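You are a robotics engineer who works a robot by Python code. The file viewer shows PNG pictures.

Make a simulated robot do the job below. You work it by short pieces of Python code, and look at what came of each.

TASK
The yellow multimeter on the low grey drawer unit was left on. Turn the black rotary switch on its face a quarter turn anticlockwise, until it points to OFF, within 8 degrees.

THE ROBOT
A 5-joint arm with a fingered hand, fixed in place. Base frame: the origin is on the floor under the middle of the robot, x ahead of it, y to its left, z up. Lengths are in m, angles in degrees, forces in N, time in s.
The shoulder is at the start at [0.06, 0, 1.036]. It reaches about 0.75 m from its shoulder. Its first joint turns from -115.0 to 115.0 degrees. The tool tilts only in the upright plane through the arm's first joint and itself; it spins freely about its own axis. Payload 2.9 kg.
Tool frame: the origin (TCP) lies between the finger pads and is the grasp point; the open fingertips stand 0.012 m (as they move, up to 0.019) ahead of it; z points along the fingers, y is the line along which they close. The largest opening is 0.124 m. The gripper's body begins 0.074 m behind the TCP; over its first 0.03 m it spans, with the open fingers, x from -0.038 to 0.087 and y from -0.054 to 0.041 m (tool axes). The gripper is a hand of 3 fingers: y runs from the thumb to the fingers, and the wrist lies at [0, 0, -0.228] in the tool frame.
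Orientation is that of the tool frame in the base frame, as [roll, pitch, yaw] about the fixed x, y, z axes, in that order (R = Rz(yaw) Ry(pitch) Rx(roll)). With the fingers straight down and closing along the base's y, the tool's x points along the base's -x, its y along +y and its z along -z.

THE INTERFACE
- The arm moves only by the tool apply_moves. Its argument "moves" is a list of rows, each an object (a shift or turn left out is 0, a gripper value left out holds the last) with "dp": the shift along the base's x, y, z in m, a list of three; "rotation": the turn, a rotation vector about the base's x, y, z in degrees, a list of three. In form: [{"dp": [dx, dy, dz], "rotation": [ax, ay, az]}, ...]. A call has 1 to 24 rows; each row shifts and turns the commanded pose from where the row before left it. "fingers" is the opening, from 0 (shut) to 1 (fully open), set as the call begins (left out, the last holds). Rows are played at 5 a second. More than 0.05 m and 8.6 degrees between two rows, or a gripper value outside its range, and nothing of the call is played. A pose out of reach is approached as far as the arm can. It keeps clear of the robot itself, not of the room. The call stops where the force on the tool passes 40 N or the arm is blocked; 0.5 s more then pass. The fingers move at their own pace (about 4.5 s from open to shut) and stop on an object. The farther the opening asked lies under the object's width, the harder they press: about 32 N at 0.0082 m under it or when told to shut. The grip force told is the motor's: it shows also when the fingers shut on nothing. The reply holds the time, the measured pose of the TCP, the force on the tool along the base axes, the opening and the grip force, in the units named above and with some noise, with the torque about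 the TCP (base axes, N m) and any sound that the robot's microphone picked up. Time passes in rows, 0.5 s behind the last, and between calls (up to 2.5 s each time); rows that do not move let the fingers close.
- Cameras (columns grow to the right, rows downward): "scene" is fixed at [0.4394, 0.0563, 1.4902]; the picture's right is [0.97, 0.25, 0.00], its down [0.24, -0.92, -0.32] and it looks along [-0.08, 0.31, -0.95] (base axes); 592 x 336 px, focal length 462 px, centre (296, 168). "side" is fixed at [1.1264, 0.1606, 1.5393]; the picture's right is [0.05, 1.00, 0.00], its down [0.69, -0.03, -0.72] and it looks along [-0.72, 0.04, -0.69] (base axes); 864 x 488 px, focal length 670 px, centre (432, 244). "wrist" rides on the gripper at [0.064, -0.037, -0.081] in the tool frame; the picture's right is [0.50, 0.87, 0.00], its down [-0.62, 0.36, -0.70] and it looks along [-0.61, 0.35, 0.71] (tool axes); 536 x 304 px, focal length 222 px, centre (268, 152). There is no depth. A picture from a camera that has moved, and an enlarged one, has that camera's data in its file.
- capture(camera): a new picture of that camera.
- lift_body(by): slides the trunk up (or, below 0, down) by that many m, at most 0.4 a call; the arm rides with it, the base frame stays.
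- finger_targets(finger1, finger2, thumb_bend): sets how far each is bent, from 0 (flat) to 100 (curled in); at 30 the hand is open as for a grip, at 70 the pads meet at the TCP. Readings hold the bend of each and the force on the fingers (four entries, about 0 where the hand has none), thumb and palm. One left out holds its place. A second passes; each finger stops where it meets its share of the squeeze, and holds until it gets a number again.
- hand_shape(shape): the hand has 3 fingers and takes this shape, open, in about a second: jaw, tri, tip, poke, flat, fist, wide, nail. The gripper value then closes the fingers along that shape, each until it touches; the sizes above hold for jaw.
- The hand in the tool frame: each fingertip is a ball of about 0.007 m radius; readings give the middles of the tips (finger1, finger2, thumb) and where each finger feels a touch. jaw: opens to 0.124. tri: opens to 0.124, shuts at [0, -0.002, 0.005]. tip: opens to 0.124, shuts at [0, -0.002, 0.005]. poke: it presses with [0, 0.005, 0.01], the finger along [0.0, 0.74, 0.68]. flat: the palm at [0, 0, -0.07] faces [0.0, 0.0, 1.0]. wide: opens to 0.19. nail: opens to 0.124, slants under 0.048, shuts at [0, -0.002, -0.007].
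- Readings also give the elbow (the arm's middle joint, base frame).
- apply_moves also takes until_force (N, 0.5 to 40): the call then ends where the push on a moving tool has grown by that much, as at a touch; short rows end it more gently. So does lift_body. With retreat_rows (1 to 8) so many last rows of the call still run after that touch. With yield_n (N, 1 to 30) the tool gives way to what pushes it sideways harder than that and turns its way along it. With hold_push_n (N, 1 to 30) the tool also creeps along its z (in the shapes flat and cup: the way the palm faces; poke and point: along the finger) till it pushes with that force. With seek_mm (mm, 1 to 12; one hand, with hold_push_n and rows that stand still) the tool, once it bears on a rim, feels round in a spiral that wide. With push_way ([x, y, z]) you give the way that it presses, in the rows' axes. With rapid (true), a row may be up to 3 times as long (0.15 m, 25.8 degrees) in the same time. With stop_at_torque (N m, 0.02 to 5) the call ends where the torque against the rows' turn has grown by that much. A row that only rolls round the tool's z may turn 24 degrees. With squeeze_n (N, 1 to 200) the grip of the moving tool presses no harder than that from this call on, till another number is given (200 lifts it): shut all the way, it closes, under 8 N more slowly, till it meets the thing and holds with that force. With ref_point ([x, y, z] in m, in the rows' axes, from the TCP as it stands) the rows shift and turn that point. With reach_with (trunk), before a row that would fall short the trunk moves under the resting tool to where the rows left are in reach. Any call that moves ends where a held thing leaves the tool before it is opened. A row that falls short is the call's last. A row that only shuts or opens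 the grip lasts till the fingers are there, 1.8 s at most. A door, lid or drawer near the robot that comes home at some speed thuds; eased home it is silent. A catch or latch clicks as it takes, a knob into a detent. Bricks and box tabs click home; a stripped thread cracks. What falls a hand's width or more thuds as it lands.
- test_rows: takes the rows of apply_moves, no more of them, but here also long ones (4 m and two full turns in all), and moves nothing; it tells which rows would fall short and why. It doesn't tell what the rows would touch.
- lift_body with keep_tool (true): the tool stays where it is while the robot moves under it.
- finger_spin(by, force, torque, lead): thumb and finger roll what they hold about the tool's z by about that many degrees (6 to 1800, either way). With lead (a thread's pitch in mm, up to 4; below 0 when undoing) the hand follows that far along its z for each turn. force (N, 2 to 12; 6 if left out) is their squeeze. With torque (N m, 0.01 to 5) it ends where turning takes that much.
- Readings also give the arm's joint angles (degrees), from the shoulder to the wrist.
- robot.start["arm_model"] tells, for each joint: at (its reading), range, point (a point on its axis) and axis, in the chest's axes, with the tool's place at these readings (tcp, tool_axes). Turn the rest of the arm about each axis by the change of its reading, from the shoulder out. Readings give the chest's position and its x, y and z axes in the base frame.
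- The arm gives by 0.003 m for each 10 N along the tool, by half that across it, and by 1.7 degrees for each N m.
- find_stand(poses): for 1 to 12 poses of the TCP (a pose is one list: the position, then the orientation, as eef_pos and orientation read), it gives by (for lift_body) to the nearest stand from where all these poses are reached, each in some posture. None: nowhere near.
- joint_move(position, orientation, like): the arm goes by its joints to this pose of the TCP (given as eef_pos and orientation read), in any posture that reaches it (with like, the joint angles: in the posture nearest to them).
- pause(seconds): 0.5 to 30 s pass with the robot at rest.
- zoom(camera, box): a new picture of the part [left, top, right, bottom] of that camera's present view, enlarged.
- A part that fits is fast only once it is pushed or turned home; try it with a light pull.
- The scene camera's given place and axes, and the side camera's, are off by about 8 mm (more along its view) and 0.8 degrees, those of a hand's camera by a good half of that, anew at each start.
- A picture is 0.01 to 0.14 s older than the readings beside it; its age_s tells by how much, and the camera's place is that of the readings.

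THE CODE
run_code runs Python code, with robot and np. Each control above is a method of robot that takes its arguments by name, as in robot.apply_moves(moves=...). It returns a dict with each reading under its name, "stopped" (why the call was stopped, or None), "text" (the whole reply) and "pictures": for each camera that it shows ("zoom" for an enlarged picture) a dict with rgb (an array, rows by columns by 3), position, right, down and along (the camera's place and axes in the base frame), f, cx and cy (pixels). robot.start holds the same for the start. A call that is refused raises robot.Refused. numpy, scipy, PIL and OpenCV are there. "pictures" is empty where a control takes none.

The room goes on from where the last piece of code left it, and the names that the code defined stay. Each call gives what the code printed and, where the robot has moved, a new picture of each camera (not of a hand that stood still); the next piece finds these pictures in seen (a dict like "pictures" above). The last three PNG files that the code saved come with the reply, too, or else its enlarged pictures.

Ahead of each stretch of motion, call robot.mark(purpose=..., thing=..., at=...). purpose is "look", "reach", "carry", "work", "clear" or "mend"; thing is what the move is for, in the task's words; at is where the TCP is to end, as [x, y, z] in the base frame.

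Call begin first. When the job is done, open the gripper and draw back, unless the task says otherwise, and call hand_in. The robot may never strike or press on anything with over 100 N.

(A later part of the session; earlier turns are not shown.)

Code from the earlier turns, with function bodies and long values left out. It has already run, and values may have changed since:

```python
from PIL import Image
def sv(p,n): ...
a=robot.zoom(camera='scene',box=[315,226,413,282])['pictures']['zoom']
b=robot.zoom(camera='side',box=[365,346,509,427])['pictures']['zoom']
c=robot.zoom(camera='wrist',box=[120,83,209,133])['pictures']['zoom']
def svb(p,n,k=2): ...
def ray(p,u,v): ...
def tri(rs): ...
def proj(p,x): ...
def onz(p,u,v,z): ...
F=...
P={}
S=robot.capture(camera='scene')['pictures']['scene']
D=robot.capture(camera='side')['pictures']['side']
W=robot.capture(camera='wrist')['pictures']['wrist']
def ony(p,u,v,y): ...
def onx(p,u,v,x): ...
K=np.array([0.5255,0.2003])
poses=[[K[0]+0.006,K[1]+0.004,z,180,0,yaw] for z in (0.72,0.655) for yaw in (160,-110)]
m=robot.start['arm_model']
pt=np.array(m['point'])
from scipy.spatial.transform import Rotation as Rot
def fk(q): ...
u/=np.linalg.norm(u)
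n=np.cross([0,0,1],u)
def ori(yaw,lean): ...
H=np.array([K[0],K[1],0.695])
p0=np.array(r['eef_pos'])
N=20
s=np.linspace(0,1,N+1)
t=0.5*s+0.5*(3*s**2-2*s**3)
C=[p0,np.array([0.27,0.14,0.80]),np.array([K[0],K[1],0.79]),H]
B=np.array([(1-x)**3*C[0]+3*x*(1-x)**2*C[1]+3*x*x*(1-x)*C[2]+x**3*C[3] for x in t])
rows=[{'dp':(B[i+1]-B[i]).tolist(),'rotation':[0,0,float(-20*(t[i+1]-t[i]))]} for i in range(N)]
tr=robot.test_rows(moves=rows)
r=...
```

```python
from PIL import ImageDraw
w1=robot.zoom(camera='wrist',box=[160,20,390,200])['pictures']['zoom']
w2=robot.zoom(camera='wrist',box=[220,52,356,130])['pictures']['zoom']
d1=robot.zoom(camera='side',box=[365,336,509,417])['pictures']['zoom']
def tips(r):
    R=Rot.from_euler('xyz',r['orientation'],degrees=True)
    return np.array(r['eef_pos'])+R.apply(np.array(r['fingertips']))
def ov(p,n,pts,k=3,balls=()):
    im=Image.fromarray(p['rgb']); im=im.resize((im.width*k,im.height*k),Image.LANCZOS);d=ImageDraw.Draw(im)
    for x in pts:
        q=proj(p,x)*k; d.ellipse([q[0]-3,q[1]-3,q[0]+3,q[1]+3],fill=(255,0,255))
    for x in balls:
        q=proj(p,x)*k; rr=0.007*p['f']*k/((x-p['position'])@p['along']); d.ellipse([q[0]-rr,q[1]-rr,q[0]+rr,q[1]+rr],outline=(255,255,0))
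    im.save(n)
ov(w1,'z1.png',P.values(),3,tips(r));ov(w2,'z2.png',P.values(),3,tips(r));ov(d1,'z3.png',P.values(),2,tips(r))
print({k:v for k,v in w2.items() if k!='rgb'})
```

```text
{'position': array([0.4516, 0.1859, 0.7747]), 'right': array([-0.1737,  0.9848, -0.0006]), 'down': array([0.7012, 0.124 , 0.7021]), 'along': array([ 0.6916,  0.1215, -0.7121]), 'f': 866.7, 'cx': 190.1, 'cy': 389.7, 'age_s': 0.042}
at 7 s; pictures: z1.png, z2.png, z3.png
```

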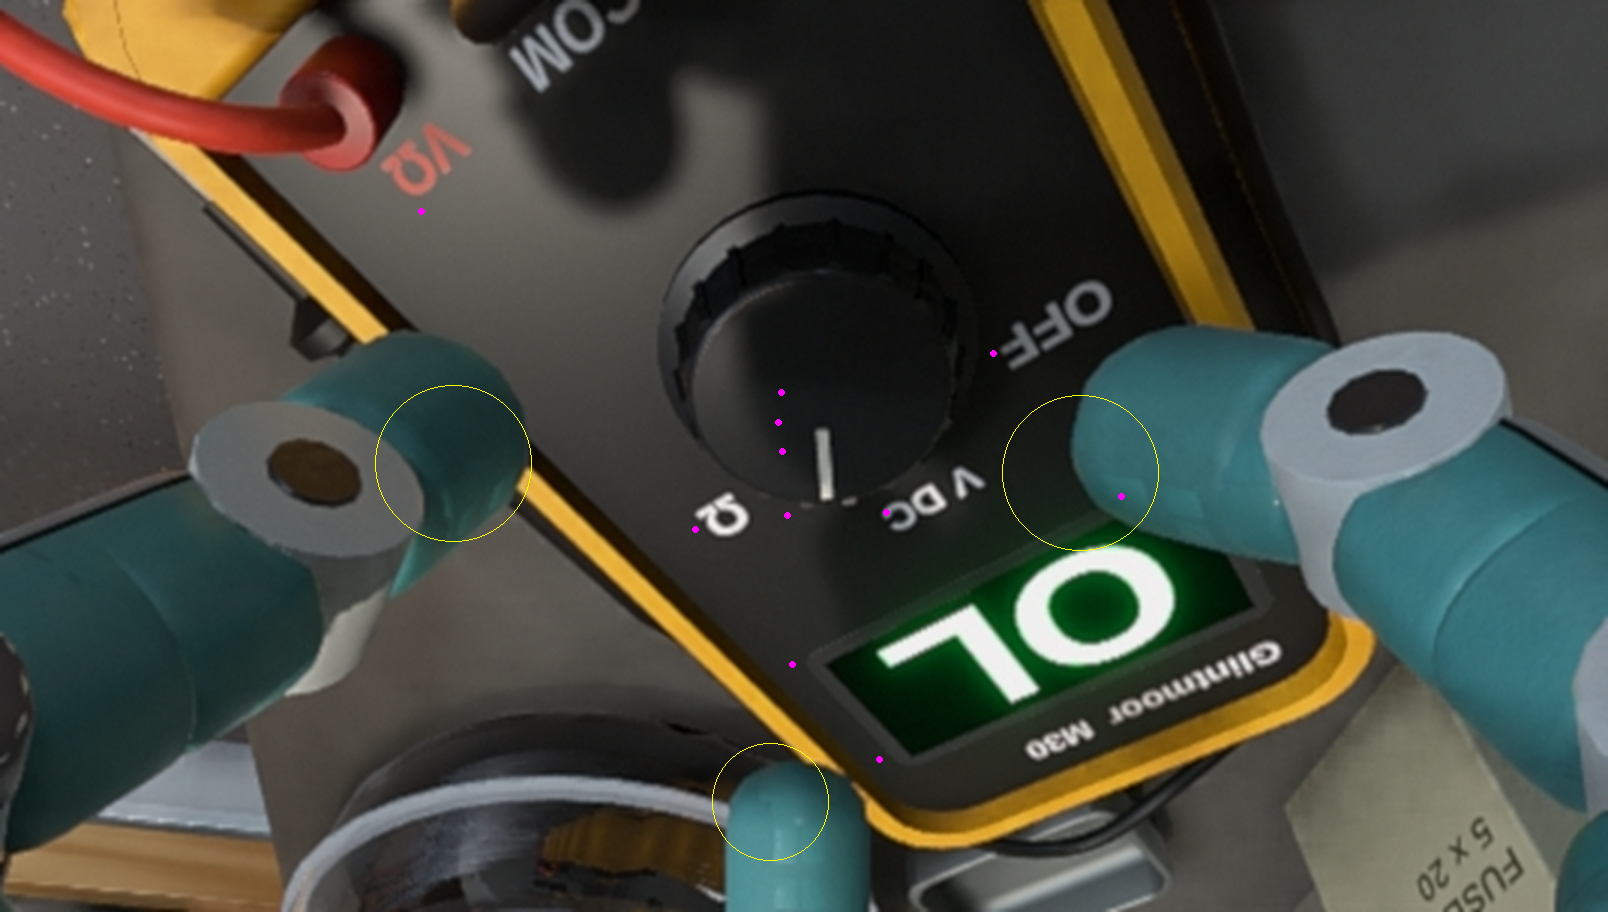

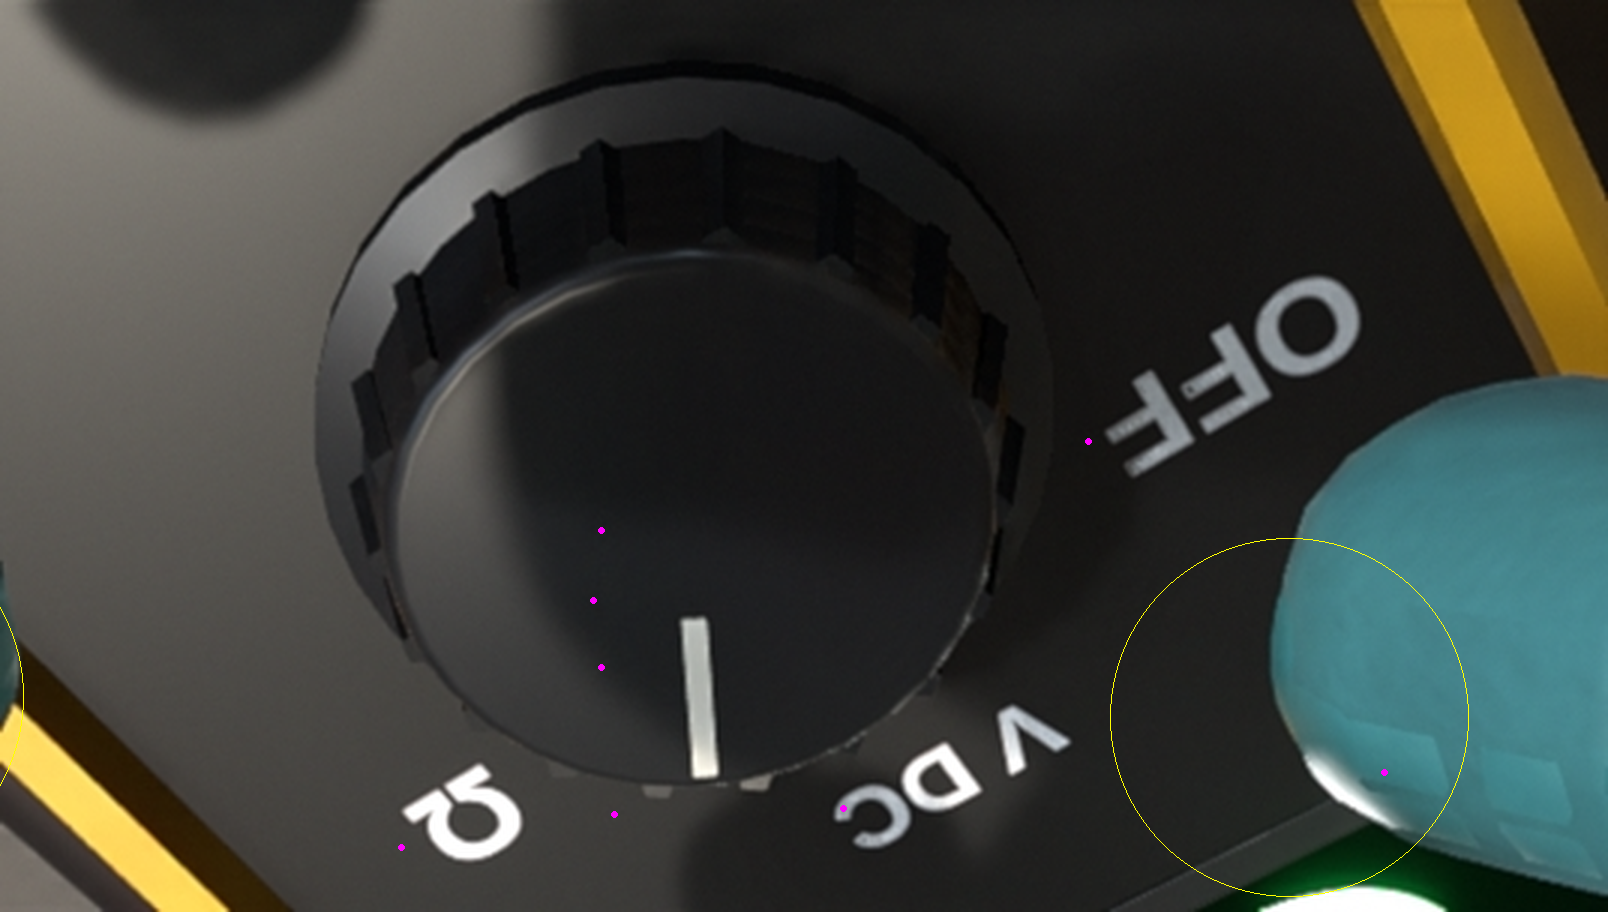

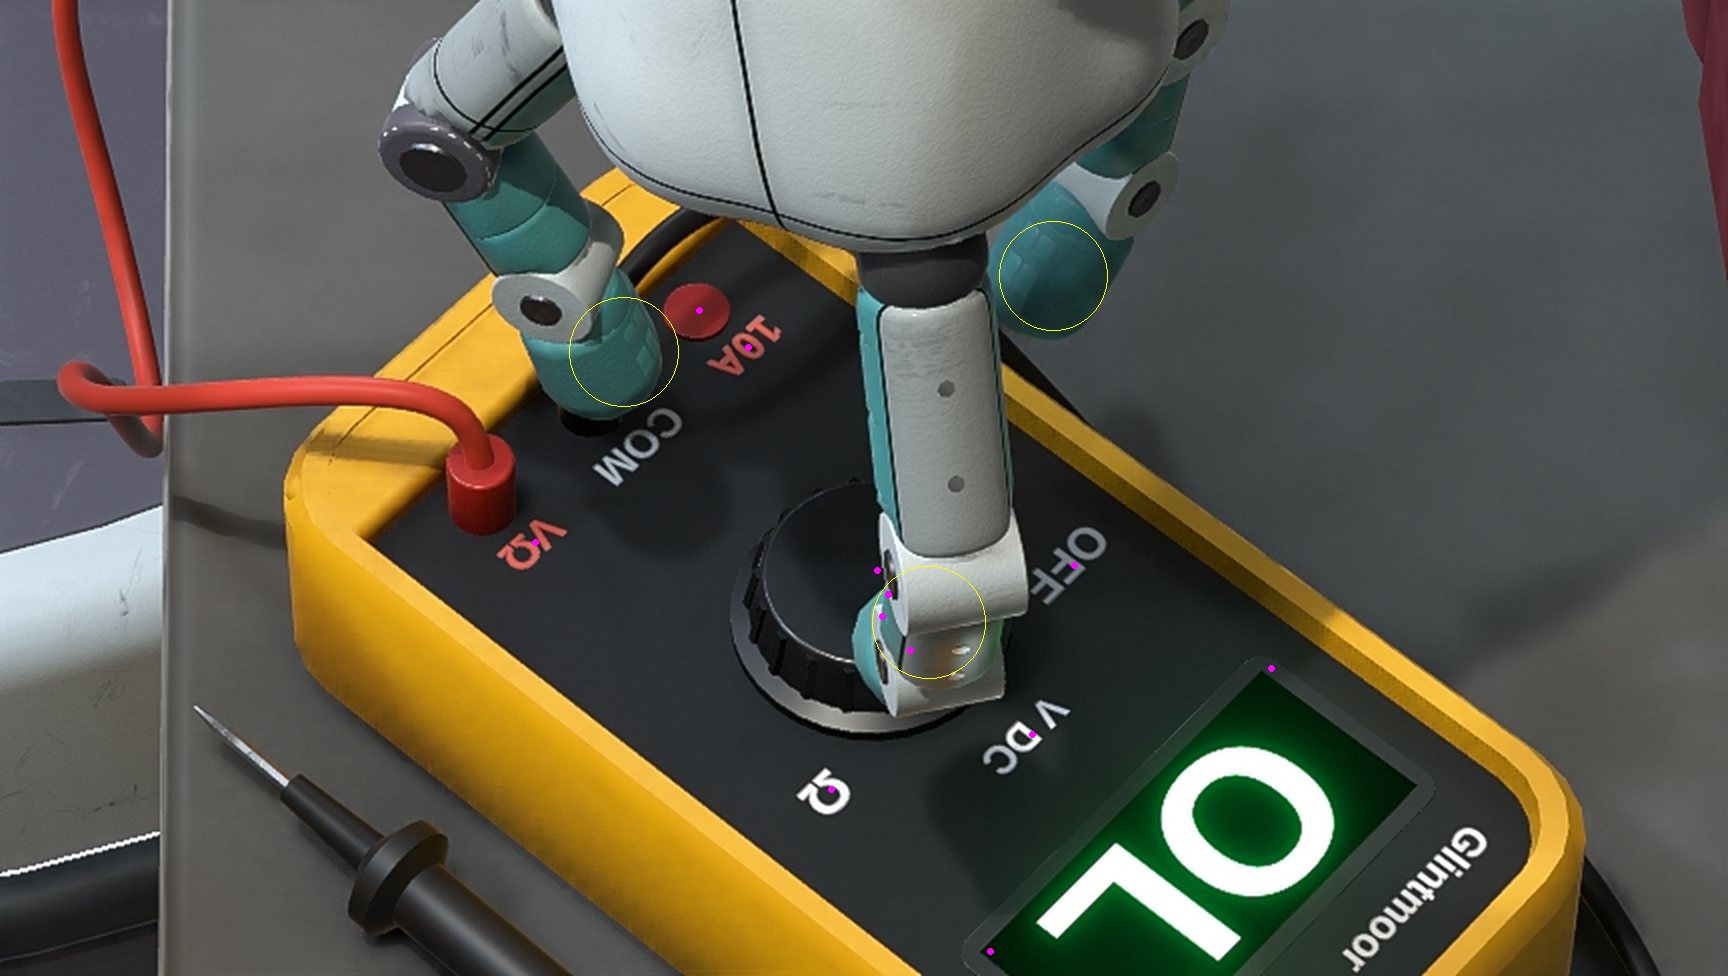

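```python
from scipy.optimize import least_squares
Wn=seen['wrist']
st0=robot.start; st1=r
obs=[]
for k,v in F.items():
    for cam,p,q in zip(('scene','side','wrist'),(a,b,c),v):
        if q: obs.append((cam,p,k,np.array(q)/2,2.0 if k in('top','skirt') else 1.0))
for k,q in {'ptr_in':(694,618),'ptr_out':(705,777),'OFF':(1236,372),'VDC':(950,778),'Ohm':(465,815)}.items(): obs.append(('wrist',w2,k,np.array(q)/3,1.5))
for k,q in {'disp_br':(825,662),'disp_tr':(914,757),'VOlab':(427,159)}.items(): obs.append(('wrist',w1,k,np.array(q)/3,1.0))
# finger discs: (cam,pic,state idx,finger,side,pix,sigma)
fo=[('wrist',w1,1,2,+1,np.array((314,471))/3,1.),('wrist',w1,1,0,-1,np.array((1376,401))/3,1.),
('side',d1,1,2,-1,np.array((541,310))/2,2.),('side',d1,1,0,+1,np.array((1144,199))/2,2.),
('side',d1,1,1,+1,np.array((881,660))/2,3.),
('wrist',Wn,1,1,0,np.array((274,217.5)),np.array([.5,2.5])),
('wrist',W,0,2,+1,np.array((230,220))/3,.7),('wrist',W,0,0,-1,np.array((1438,215))/3,.7),('wrist',W,0,1,0,np.array((821,708))/3,np.array([.5,2.5])),
('scene',S,0,1,+1,np.array((731,216))/3,.7),('scene',S,0,2,-1,np.array((536,388))/3,.7),('side',D,0,2,-1,np.array((895,209))/2,.7)]
names=list(F);ci={'scene':0,'side':1,'wrist':2}
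def cproj(p,e,X):
    A=np.array([p['right'],p['down'],p['along']])
    y=Rot.from_rotvec(e[3:]).apply(A@(X-p['position'])-e[:3])
    return np.array([p['cx']+p['f']*y[0]/y[2],p['cy']+p['f']*y[1]/y[2]])
def res(x):
    E=x[:18].reshape(3,6);g=x[18:23];X=dict(zip(names,x[23:].reshape(-1,3)))
    o=[(E/np.array([[.005,.005,.008,.008,.008,.008]]*2+[[.003,.003,.005,.005,.005,.005]])).ravel()]
    for cam,p,k,q,sg in obs:o.append((cproj(p,E[ci[cam]],X[k])-q)/sg)
    for cam,p,si,fi,sd,q,sg in fo:
        st=(st0,st1)[si];tp=np.array(st['fingertips'][fi]);an=np.radians((30,150,-90)[fi])
        er=np.array([np.cos(an),np.sin(an),0]);et=np.array([-er[1],er[0],0])
        l=tp+er*g[2*si]+np.array([0,0,g[2*si+1]])+et*sd*g[4]
        Xw=np.array(st['eef_pos'])+Rot.from_euler('xyz',st['orientation'],degrees=True).apply(l)
        o.append((cproj(p,E[ci[cam]],Xw)-q)/sg)
    o.append([(np.hypot(g[0],g[1])-np.hypot(g[2],g[3]))/0.0003])
    return np.concatenate(o)
x0=np.concatenate([np.zeros(18),[0,-.015,.005,-.015,.007],np.array([P[k] for k in names]).ravel()])
sol=least_squares(res,x0,x_scale=0.001,loss='soft_l1');x=sol.x
E=x[:18].reshape(3,6);print(E,x[18:23],sol.cost);Q=dict(zip(names,x[23:].reshape(-1,3)))
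for k in Q:print(k,Q[k])
print(np.round(res(x)[-25:],1))
cov=np.linalg.inv(sol.jac.T@sol.jac);print(np.sqrt(np.diag(cov))[23:26])
```

```text
[[ 0.0002  0.0076 -0.0033 -0.0109  0.0003 -0.0065]
 [ 0.     -0.0018  0.0025 -0.0018 -0.0016  0.0034]
 [-0.0024  0.0031  0.0103  0.0037  0.0036 -0.0065]] [-0.0015 -0.0225  0.0111 -0.0197  0.0068] 77.00726998718937
ptr_in [0.5285 0.2028 0.6622]
ptr_out [0.5375 0.2051 0.6625]
OFF [0.5173 0.228  0.6509]
VDC [0.5433 0.2206 0.6512]
Ohm [0.5504 0.1944 0.6512]
10Adot [0.4748 0.1809 0.6513]
disp_bl [0.535  0.252  0.6517]
disp_br [0.5747 0.2128 0.6511]
disp_tr [0.5928 0.2313 0.6514]
VOlab [0.5109 0.158  0.6509]
10Alab [0.4809 0.1872 0.6511]
top [0.5247 0.2017 0.6619]
skirt [0.5249 0.2017 0.6513]
[-22.6 -20.7  -1.9   4.6  -9.6   0.4  -1.    0.2  -0.3  -1.6   0.3  -0.6
   4.4  -0.4   1.5   0.6   4.6   0.9   1.1  -0.   -0.5   0.8   1.1  -0.1
  -0.2]
[0.0005 0.0003 0.0047]
at 7 s; pictures: none, as the robot has not moved
```

```python
fo2=[f+('d',) for f in fo]+[
('wrist',Wn,1,2,+1,np.array((71,153.)),1.,'m'),('wrist',Wn,1,0,-1,np.array((470,154.)),1.,'m'),('wrist',Wn,1,1,0,np.array((275.5,271.)),np.array([.7,3.]),'m'),
('side',d1,1,2,-1,np.array((432,165))/2,2.,'m'),('side',d1,1,0,+1,np.array((1190,38))/2,2.,'m'),
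('wrist',W,0,2,+1,np.array((157,470))/3,1.,'m'),('wrist',W,0,0,-1,np.array((1543,468))/3,1.,'m'),('wrist',W,0,1,0,np.array((824,838))/3,np.array([.7,3.]),'m'),
('scene',S,0,1,+1,np.array((701,187))/3,.7,'m'),('scene',S,0,2,-1,np.array((527,335))/3,.7,'m'),('side',D,0,2,-1,np.array((908,177))/2,.7,'m')]
keys=sorted({(f[2],f[3]==2,f[7]) for f in fo2});wk=sorted({k[1:] for k in keys})
ng=2*len(keys)+len(wk)
def res2(x):
    E=x[:18].reshape(3,6);g=x[18:18+ng];X=dict(zip(names,x[18+ng:].reshape(-1,3)))
    o=[(E/np.array([[.005,.005,.008,.008,.008,.008]]*2+[[.003,.003,.005,.005,.005,.005]])).ravel()]
    for cam,p,k,q,sg in obs:o.append((cproj(p,E[ci[cam]],X[k])-q)/(sg*(2 if p is c else 1)))
    for cam,p,si,fi,sd,q,sg,j in fo2:
        st=(st0,st1)[si];an=np.radians((30,150,-90)[fi]);i=keys.index((si,fi==2,j));w=g[2*len(keys)+wk.index((fi==2,j))]
        er=np.array([np.cos(an),np.sin(an),0]);et=np.array([-er[1],er[0],0])
        l=er*g[2*i]+np.array([0,0,g[2*i+1]])+et*sd*w
        Xw=np.array(st['eef_pos'])+Rot.from_euler('xyz',st['orientation'],degrees=True).apply(l)
        o.append((cproj(p,E[ci[cam]],Xw)-q)/sg)
    return np.concatenate(o)
x0=np.concatenate([np.zeros(18),[.05,-.02]*len(keys),[.007]*len(wk),np.array([P[k] for k in names]).ravel()])
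sol=least_squares(res2,x0,x_scale=0.001,loss='soft_l1');x=sol.x
E=x[:18].reshape(3,6);print(E,sol.cost);print(list(zip(keys,x[18:18+2*len(keys)].reshape(-1,2))),x[18+2*len(keys):18+ng]);Q=dict(zip(names,x[18+ng:].reshape(-1,3)))
for k in Q:print(k,Q[k])
print(np.round(res2(x)[-2*len(fo2):],1))
cov=np.linalg.inv(sol.jac.T@sol.jac);print(np.sqrt(np.diag(cov))[18+ng:21+ng])
ang=lambda v:np.degrees(np.arctan2(v[1],v[0]))
print(ang(Q['ptr_out']-Q['ptr_in']),ang(Q['ptr_out']-Q['top']),[ang(Q[k]-Q['skirt']) for k in('OFF','VDC','Ohm')],ang(Q['disp_bl']-Q['disp_br'])-90)
```

```text
[[ 0.0012  0.0053 -0.0003 -0.0073  0.0015 -0.0056]
 [ 0.0018 -0.0011  0.0017 -0.0019 -0.0006  0.0002]
 [-0.0023  0.0026  0.0116 -0.0008  0.0024  0.0008]] 18.704287855602836
[((0, False, 'd'), array([ 0.066 , -0.0162])), ((0, False, 'm'), array([ 0.0565, -0.0433])), ((0, True, 'd'), array([ 0.0667, -0.0181])), ((0, True, 'm'), array([ 0.0569, -0.0444])), ((1, False, 'd'), array([ 0.0437, -0.0128])), ((1, False, 'm'), array([ 0.0503, -0.04  ])), ((1, True, 'd'), array([ 0.039 , -0.0176])), ((1, True, 'm'), array([ 0.0532, -0.0423]))] [0.007  0.007  0.0076 0.0081]
ptr_in [0.5285 0.2028 0.6607]
ptr_out [0.5374 0.2052 0.661 ]
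OFF [0.5172 0.228  0.6492]
VDC [0.5431 0.2206 0.6495]
Ohm [0.5503 0.1945 0.6496]
10Adot [0.4749 0.1809 0.6503]
disp_bl [0.5348 0.2521 0.6495]
disp_br [0.5746 0.2129 0.6494]
disp_tr [0.5927 0.2314 0.6494]
VOlab [0.5109 0.158  0.6499]
10Alab [0.4811 0.1872 0.6502]
top [0.5246 0.2019 0.6604]
skirt [0.5248 0.2018 0.6498]
[ 0.2 -0.   0.3  0.1 -0.4 -0.3 -0.5  0.5 -0.2 -0.2 -0.7 -0.4  0.  -0.1
 -0.1 -0.   1.8  1.7  0.5  0.1 -0.5  0.1  0.4 -0.5  0.3  0.1  0.2 -0.2
 -1.7  1.8 -1.7 -0.2 -1.   0.4 -0.1  0.1 -0.1 -0.2  1.8  2.4  0.  -0.6
  0.2  0.9  1.1  0.4]
[0.0003 0.0003 0.0045]
14.737056034152248 14.542265359126828 [np.float64(106.13829309635793), np.float64(45.83031372304054), np.float64(-15.987792633235868)] 45.464234156447816
at 7 s; pictures: none, as the robot has not moved
```

```python
K=np.array([0.5247,0.2019])
robot.mark(purpose='reach',thing='black rotary switch of the multimeter',at=[0.5247,0.2019,0.661])
dxy=K-np.array([0.5253,0.1998])
rows=[{'dp':[float(dxy[0]/4),float(dxy[1]/4),-0.005]}]*4+[{'dp':[0,0,-0.004]},{'dp':[0,0,-0.002]}]+[{'dp':[0,0,-0.001]}]*15+[{'dp':[0,0,0.001]}]
r=robot.apply_moves(moves=rows,until_force=2.5,retreat_rows=1);print(r['text'])
```

```text
t: 11.3
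eef_pos: [0.5254, 0.2036, 0.6598]
orientation: [-180.0, 0.0, 160.0]
wrist_force: [-0.1, -0.2, 0.1]
wrist_torque: [0.04, 0.03, 0.0]
finger_gap: 0.0521
finger_force: 0.1
shape: jaw
bend: [53.0, 54.0, 53.0]
finger forces: [0.1, 0.1, 0.1, 0.0, 0.0, 0.1]
fingertips: [[0.0276, 0.016, 0.0048], [-0.0275, 0.0156, 0.0051], [0.0001, -0.0333, 0.005]]
joint angles: [-23.4, 71.2, 0.0, 45.0, 0.0, 63.8, -46.6]
elbow: [0.3272, 0.1146, 0.9584]
joints allow a turn about the tool's z of: [210.0, -120.0]
a touch in row 16; it went on from row 22
trunk travel left (down, up): [-0.437, 0.553]
chest position: [0.0015, 0.0016, 0.897]
chest axes: [[1.0, 0.0, -0.0012], [0.0, 1.0, -0.002], [0.0012, 0.002, 1.0]]
at 11 s; pictures: scene, wrist, side
```

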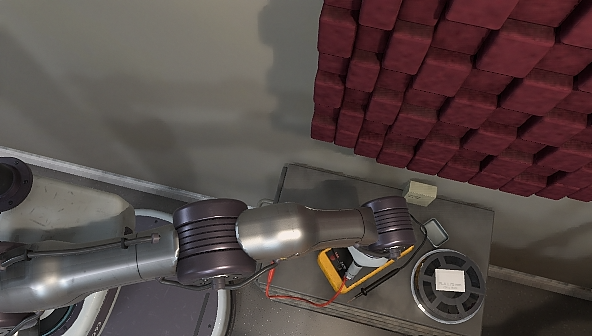

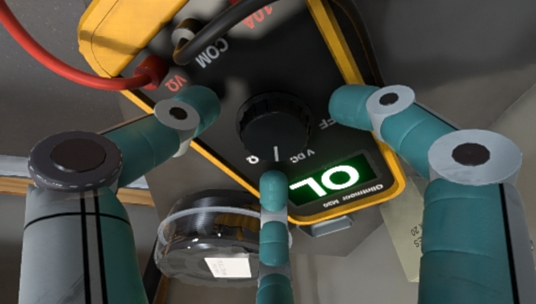

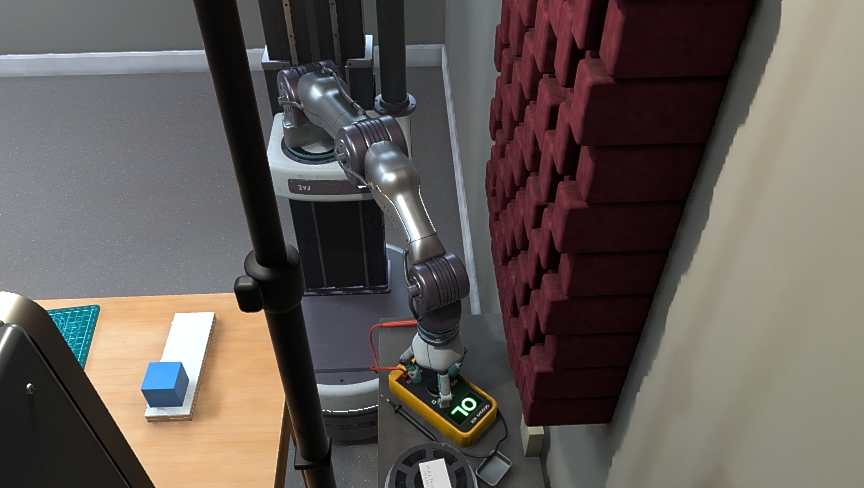

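```python
def fix(p,cam):
    e=E[ci[cam]];A=np.array([p['right'],p['down'],p['along']]);q=dict(p)
    q['position']=p['position']+A.T@e[:3];A2=Rot.from_rotvec(e[3:]).as_matrix()@A
    q['right'],q['down'],q['along']=A2;return q
w3=robot.zoom(camera='wrist',box=[160,40,390,210])['pictures']['zoom']
d2=robot.zoom(camera='side',box=[365,346,509,427])['pictures']['zoom']
ov(fix(w3,'wrist'),'z1.png',Q.values(),3,tips(r));ov(fix(d2,'side'),'z2.png',Q.values(),2,tips(r))
def fkw(r):
    p,T=fk(r['joint angles']);return np.array(r['chest position'])+p[-1]@np.array(r['chest axes'])
print(r.keys());print(fkw(st0),st0['eef_pos'],fkw(st1),st1['eef_pos'],fkw(r),r['eef_pos'],w3['position'],w1['position'])
```

```text
dict_keys(['stopped', 'text', 't', 'eef_pos', 'orientation', 'wrist_force', 'wrist_torque', 'finger_gap', 'finger_force', 'shape', 'bend', 'finger forces', 'fingertips', 'joint angles', 'elbow', "joints allow a turn about the tool's z of", 'a touch in row 16; it went on from row 22', 'trunk travel left (down, up)', 'chest position', 'chest axes', 'pictures'])
[0.2439 0.296  0.9737] [0.2449, 0.2968, 0.9726] [0.5268 0.1978 0.696 ] [0.5251, 0.1993, 0.6947] [0.526  0.2004 0.6615] [0.5254, 0.2036, 0.6598] [0.451  0.1887 0.7416] [0.4516 0.1859 0.7747]
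at 11 s; pictures: z1.png, z2.png
```

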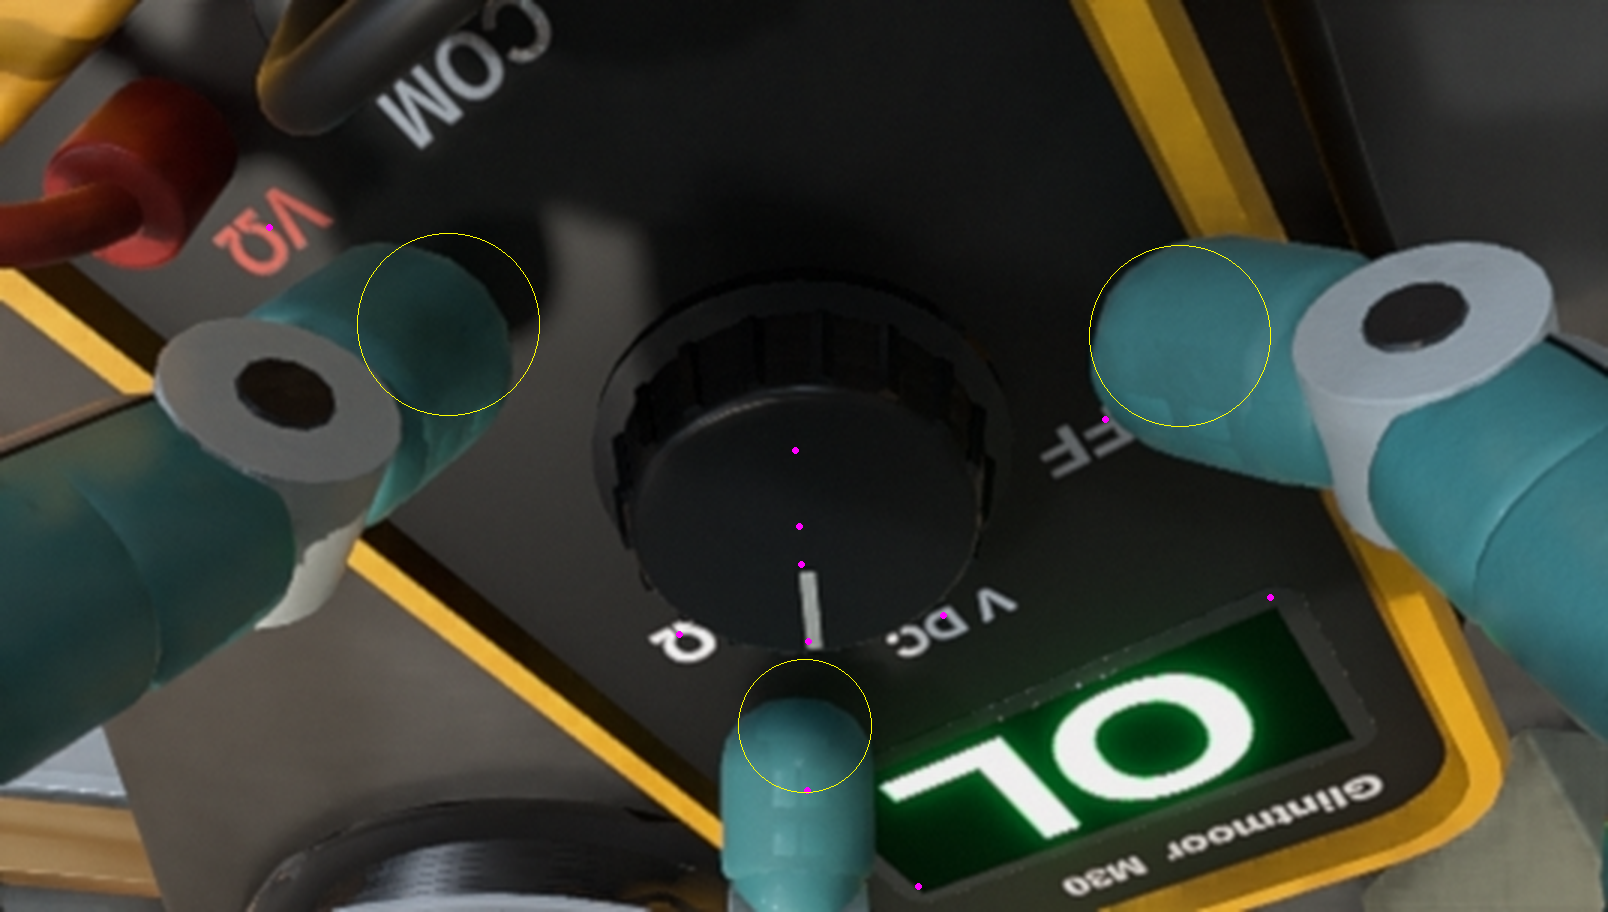

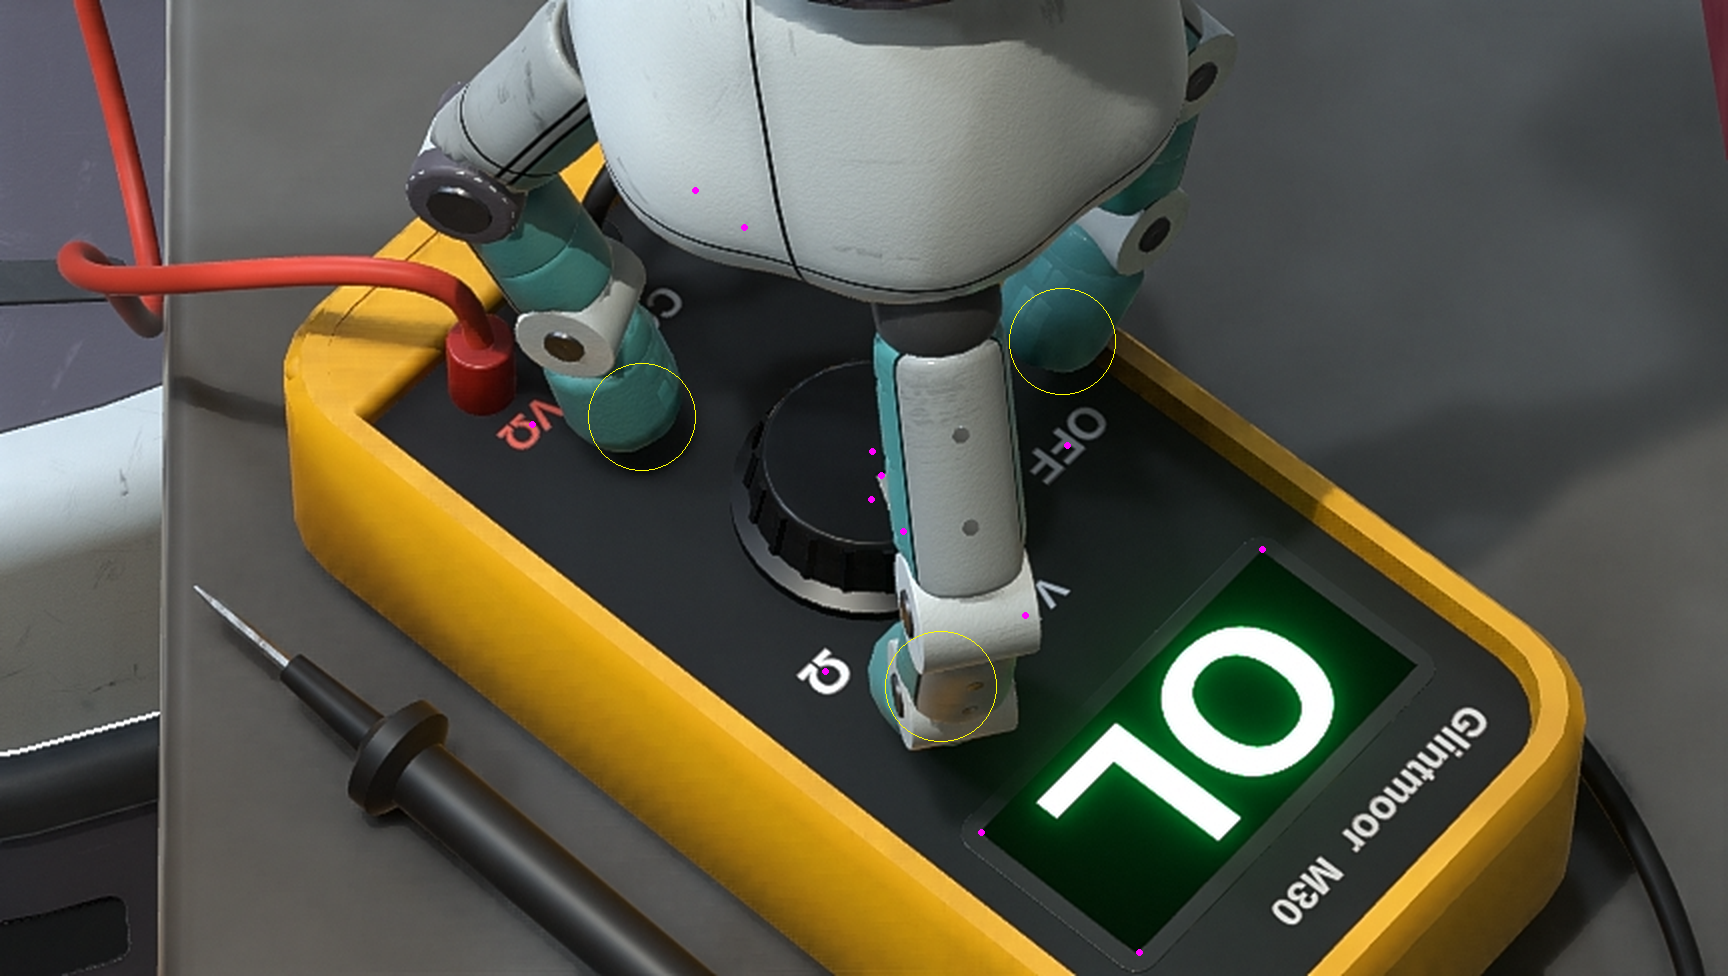

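```python
robot.mark(purpose='reach',thing='black rotary switch of the multimeter',at=[0.525,0.202,0.660])
r=robot.apply_moves(moves=[{'dp':[0,-0.0005,0]}]+[{'dp':[0,0,0]}]*5,fingers=0,squeeze_n=14);print(r['text'])
w4=robot.zoom(camera='wrist',box=[160,40,390,210])['pictures']['zoom']
d3=robot.zoom(camera='side',box=[365,346,509,427])['pictures']['zoom']
ov(fix(w4,'wrist'),'z1.png',Q.values(),3,tips(r));ov(fix(d3,'side'),'z2.png',Q.values(),2,tips(r))
```

```text
t: 14.0
eef_pos: [0.5257, 0.2013, 0.6603]
orientation: [-180.0, 0.0, 160.0]
wrist_force: [0.2, 0.4, 0.1]
mean force: [0.56, 0.64, 0.07]
wrist_torque: [-0.01, 0.0, 0.05]
finger_gap: 0.0324
finger_force: 12.9
shape: jaw
bend: [60.0, 61.0, 59.0]
finger forces: [11.7, 10.9, 0.0, 0.0, 10.2, 0.0]
fingertips: [[0.019, 0.0107, 0.0054], [-0.0194, 0.0111, 0.0047], [0.0001, -0.0222, 0.0038]]
touch: [[0.0161, 0.009, 0.005], [-0.0153, 0.0094, 0.005], [0.0009, -0.0179, 0.0045]]
joint angles: [-23.3, 71.1, 0.0, 45.1, 0.0, 63.8, -46.7]
elbow: [0.3239, 0.1136, 0.9627]
joints allow a turn about the tool's z of: [210.0, -120.0]
trunk travel left (down, up): [-0.437, 0.553]
chest position: [0.0017, 0.0017, 0.897]
chest axes: [[1.0, 0.0, -0.0014], [0.0, 1.0, -0.0021], [0.0014, 0.0021, 1.0]]
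at 14 s; pictures: scene, wrist, side, z1.png, z2.png
```

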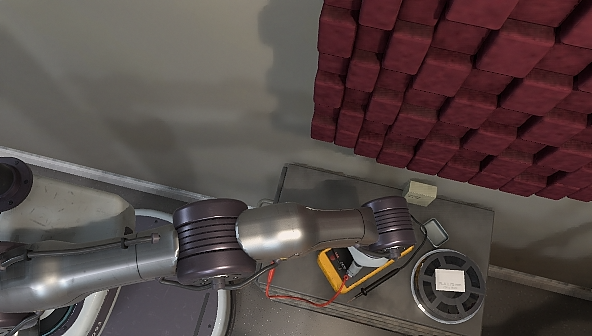

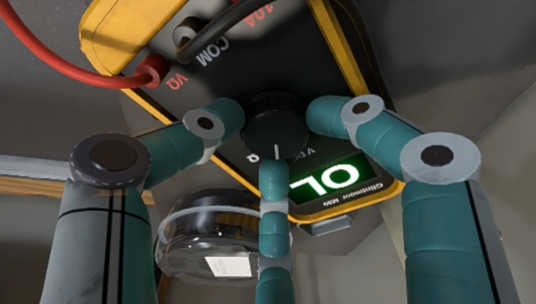

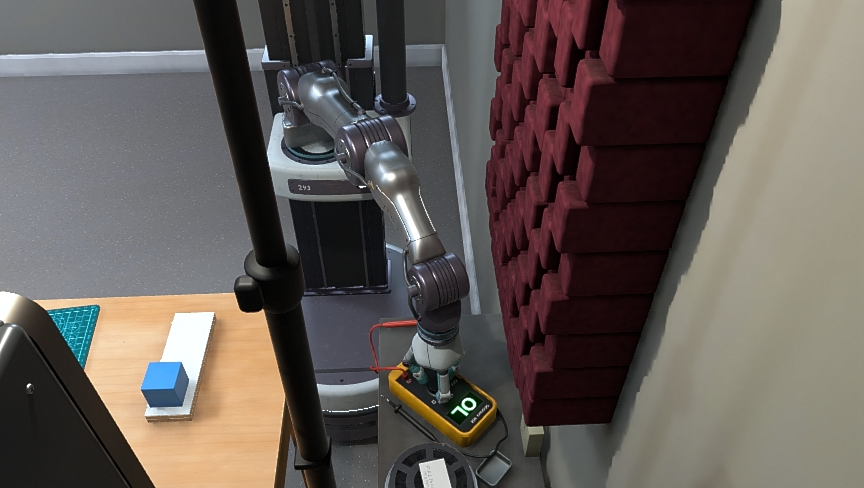

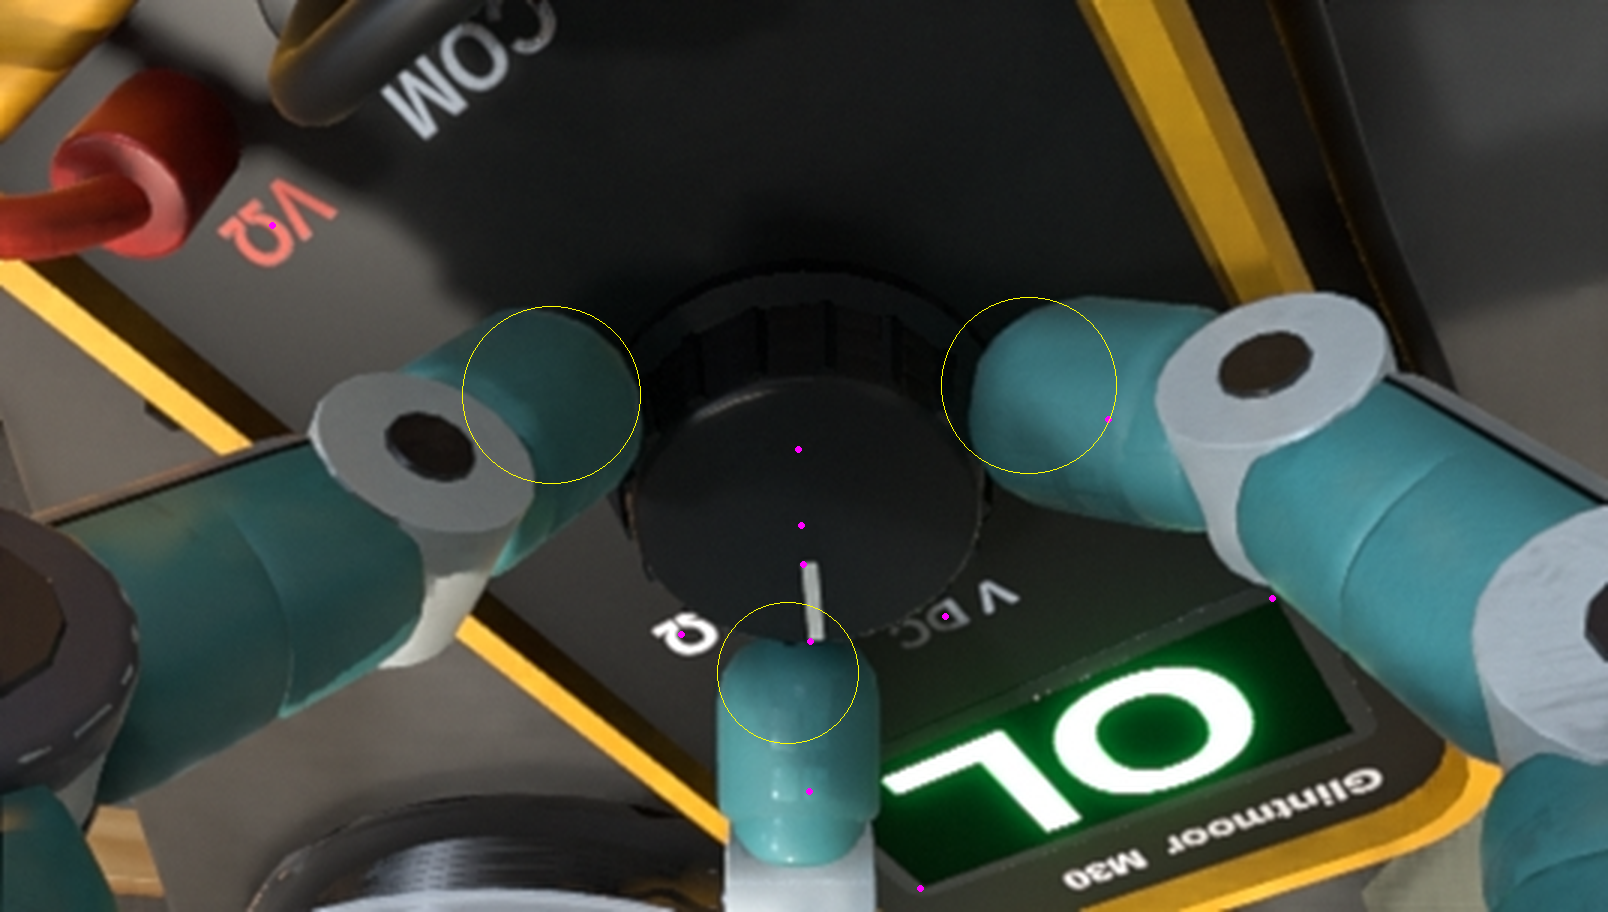

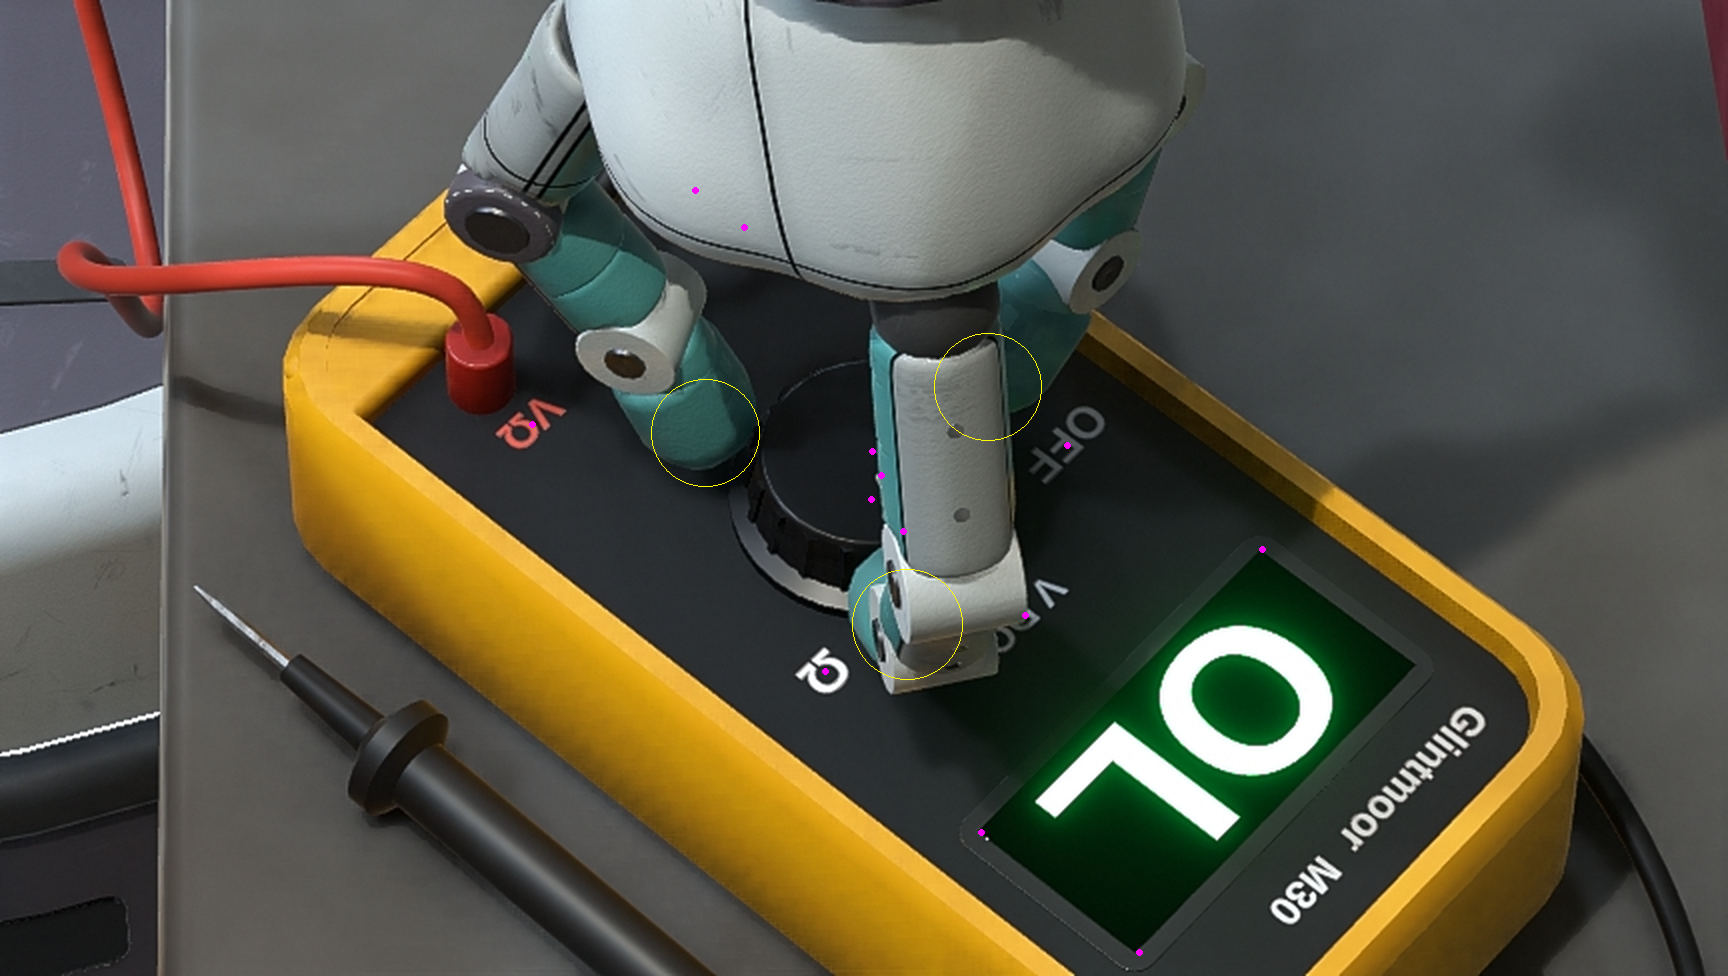

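```python
robot.mark(purpose='work',thing='black rotary switch of the multimeter',at=[0.525,0.202,0.660])
r=robot.apply_moves(moves=[{'rotation':[0,0,5]}]*4,stop_at_torque=0.35);print(r['text'])
def look():
    w=robot.zoom(camera='wrist',box=[160,40,390,210])['pictures']['zoom']
    d=robot.zoom(camera='side',box=[365,346,509,427])['pictures']['zoom']
    ov(fix(w,'wrist'),'z1.png',Q.values(),3);ov(fix(d,'side'),'z2.png',Q.values(),2);return w,d
w5,d4=look()
```

```text
t: 15.3
eef_pos: [0.5258, 0.2017, 0.6602]
orientation: [-179.9, 0.0, 180.0]
wrist_force: [0.4, 0.1, 0.1]
wrist_torque: [0.01, 0.05, 0.0]
finger_gap: 0.0328
finger_force: 13.9
shape: jaw
bend: [60.0, 61.0, 59.0]
finger forces: [13.4, 12.5, 0.1, 0.1, 11.7, 0.0]
fingertips: [[0.019, 0.0107, 0.0054], [-0.0194, 0.0111, 0.0047], [0.0001, -0.0222, 0.0038]]
touch: [[0.0162, 0.0087, 0.0049], [-0.0148, 0.0095, 0.0042], [0.0012, -0.0178, 0.0041]]
joint angles: [-23.4, 71.1, 0.0, 45.1, 0.0, 63.7, -66.6]
elbow: [0.3239, 0.1136, 0.9627]
joints allow a turn about the tool's z of: [230.0, -100.0]
trunk travel left (down, up): [-0.437, 0.553]
chest position: [0.0017, 0.0017, 0.8969]
chest axes: [[1.0, 0.0, -0.0014], [0.0, 1.0, -0.0022], [0.0014, 0.0022, 1.0]]
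at 15 s; pictures: scene, wrist, side, z1.png, z2.png
```

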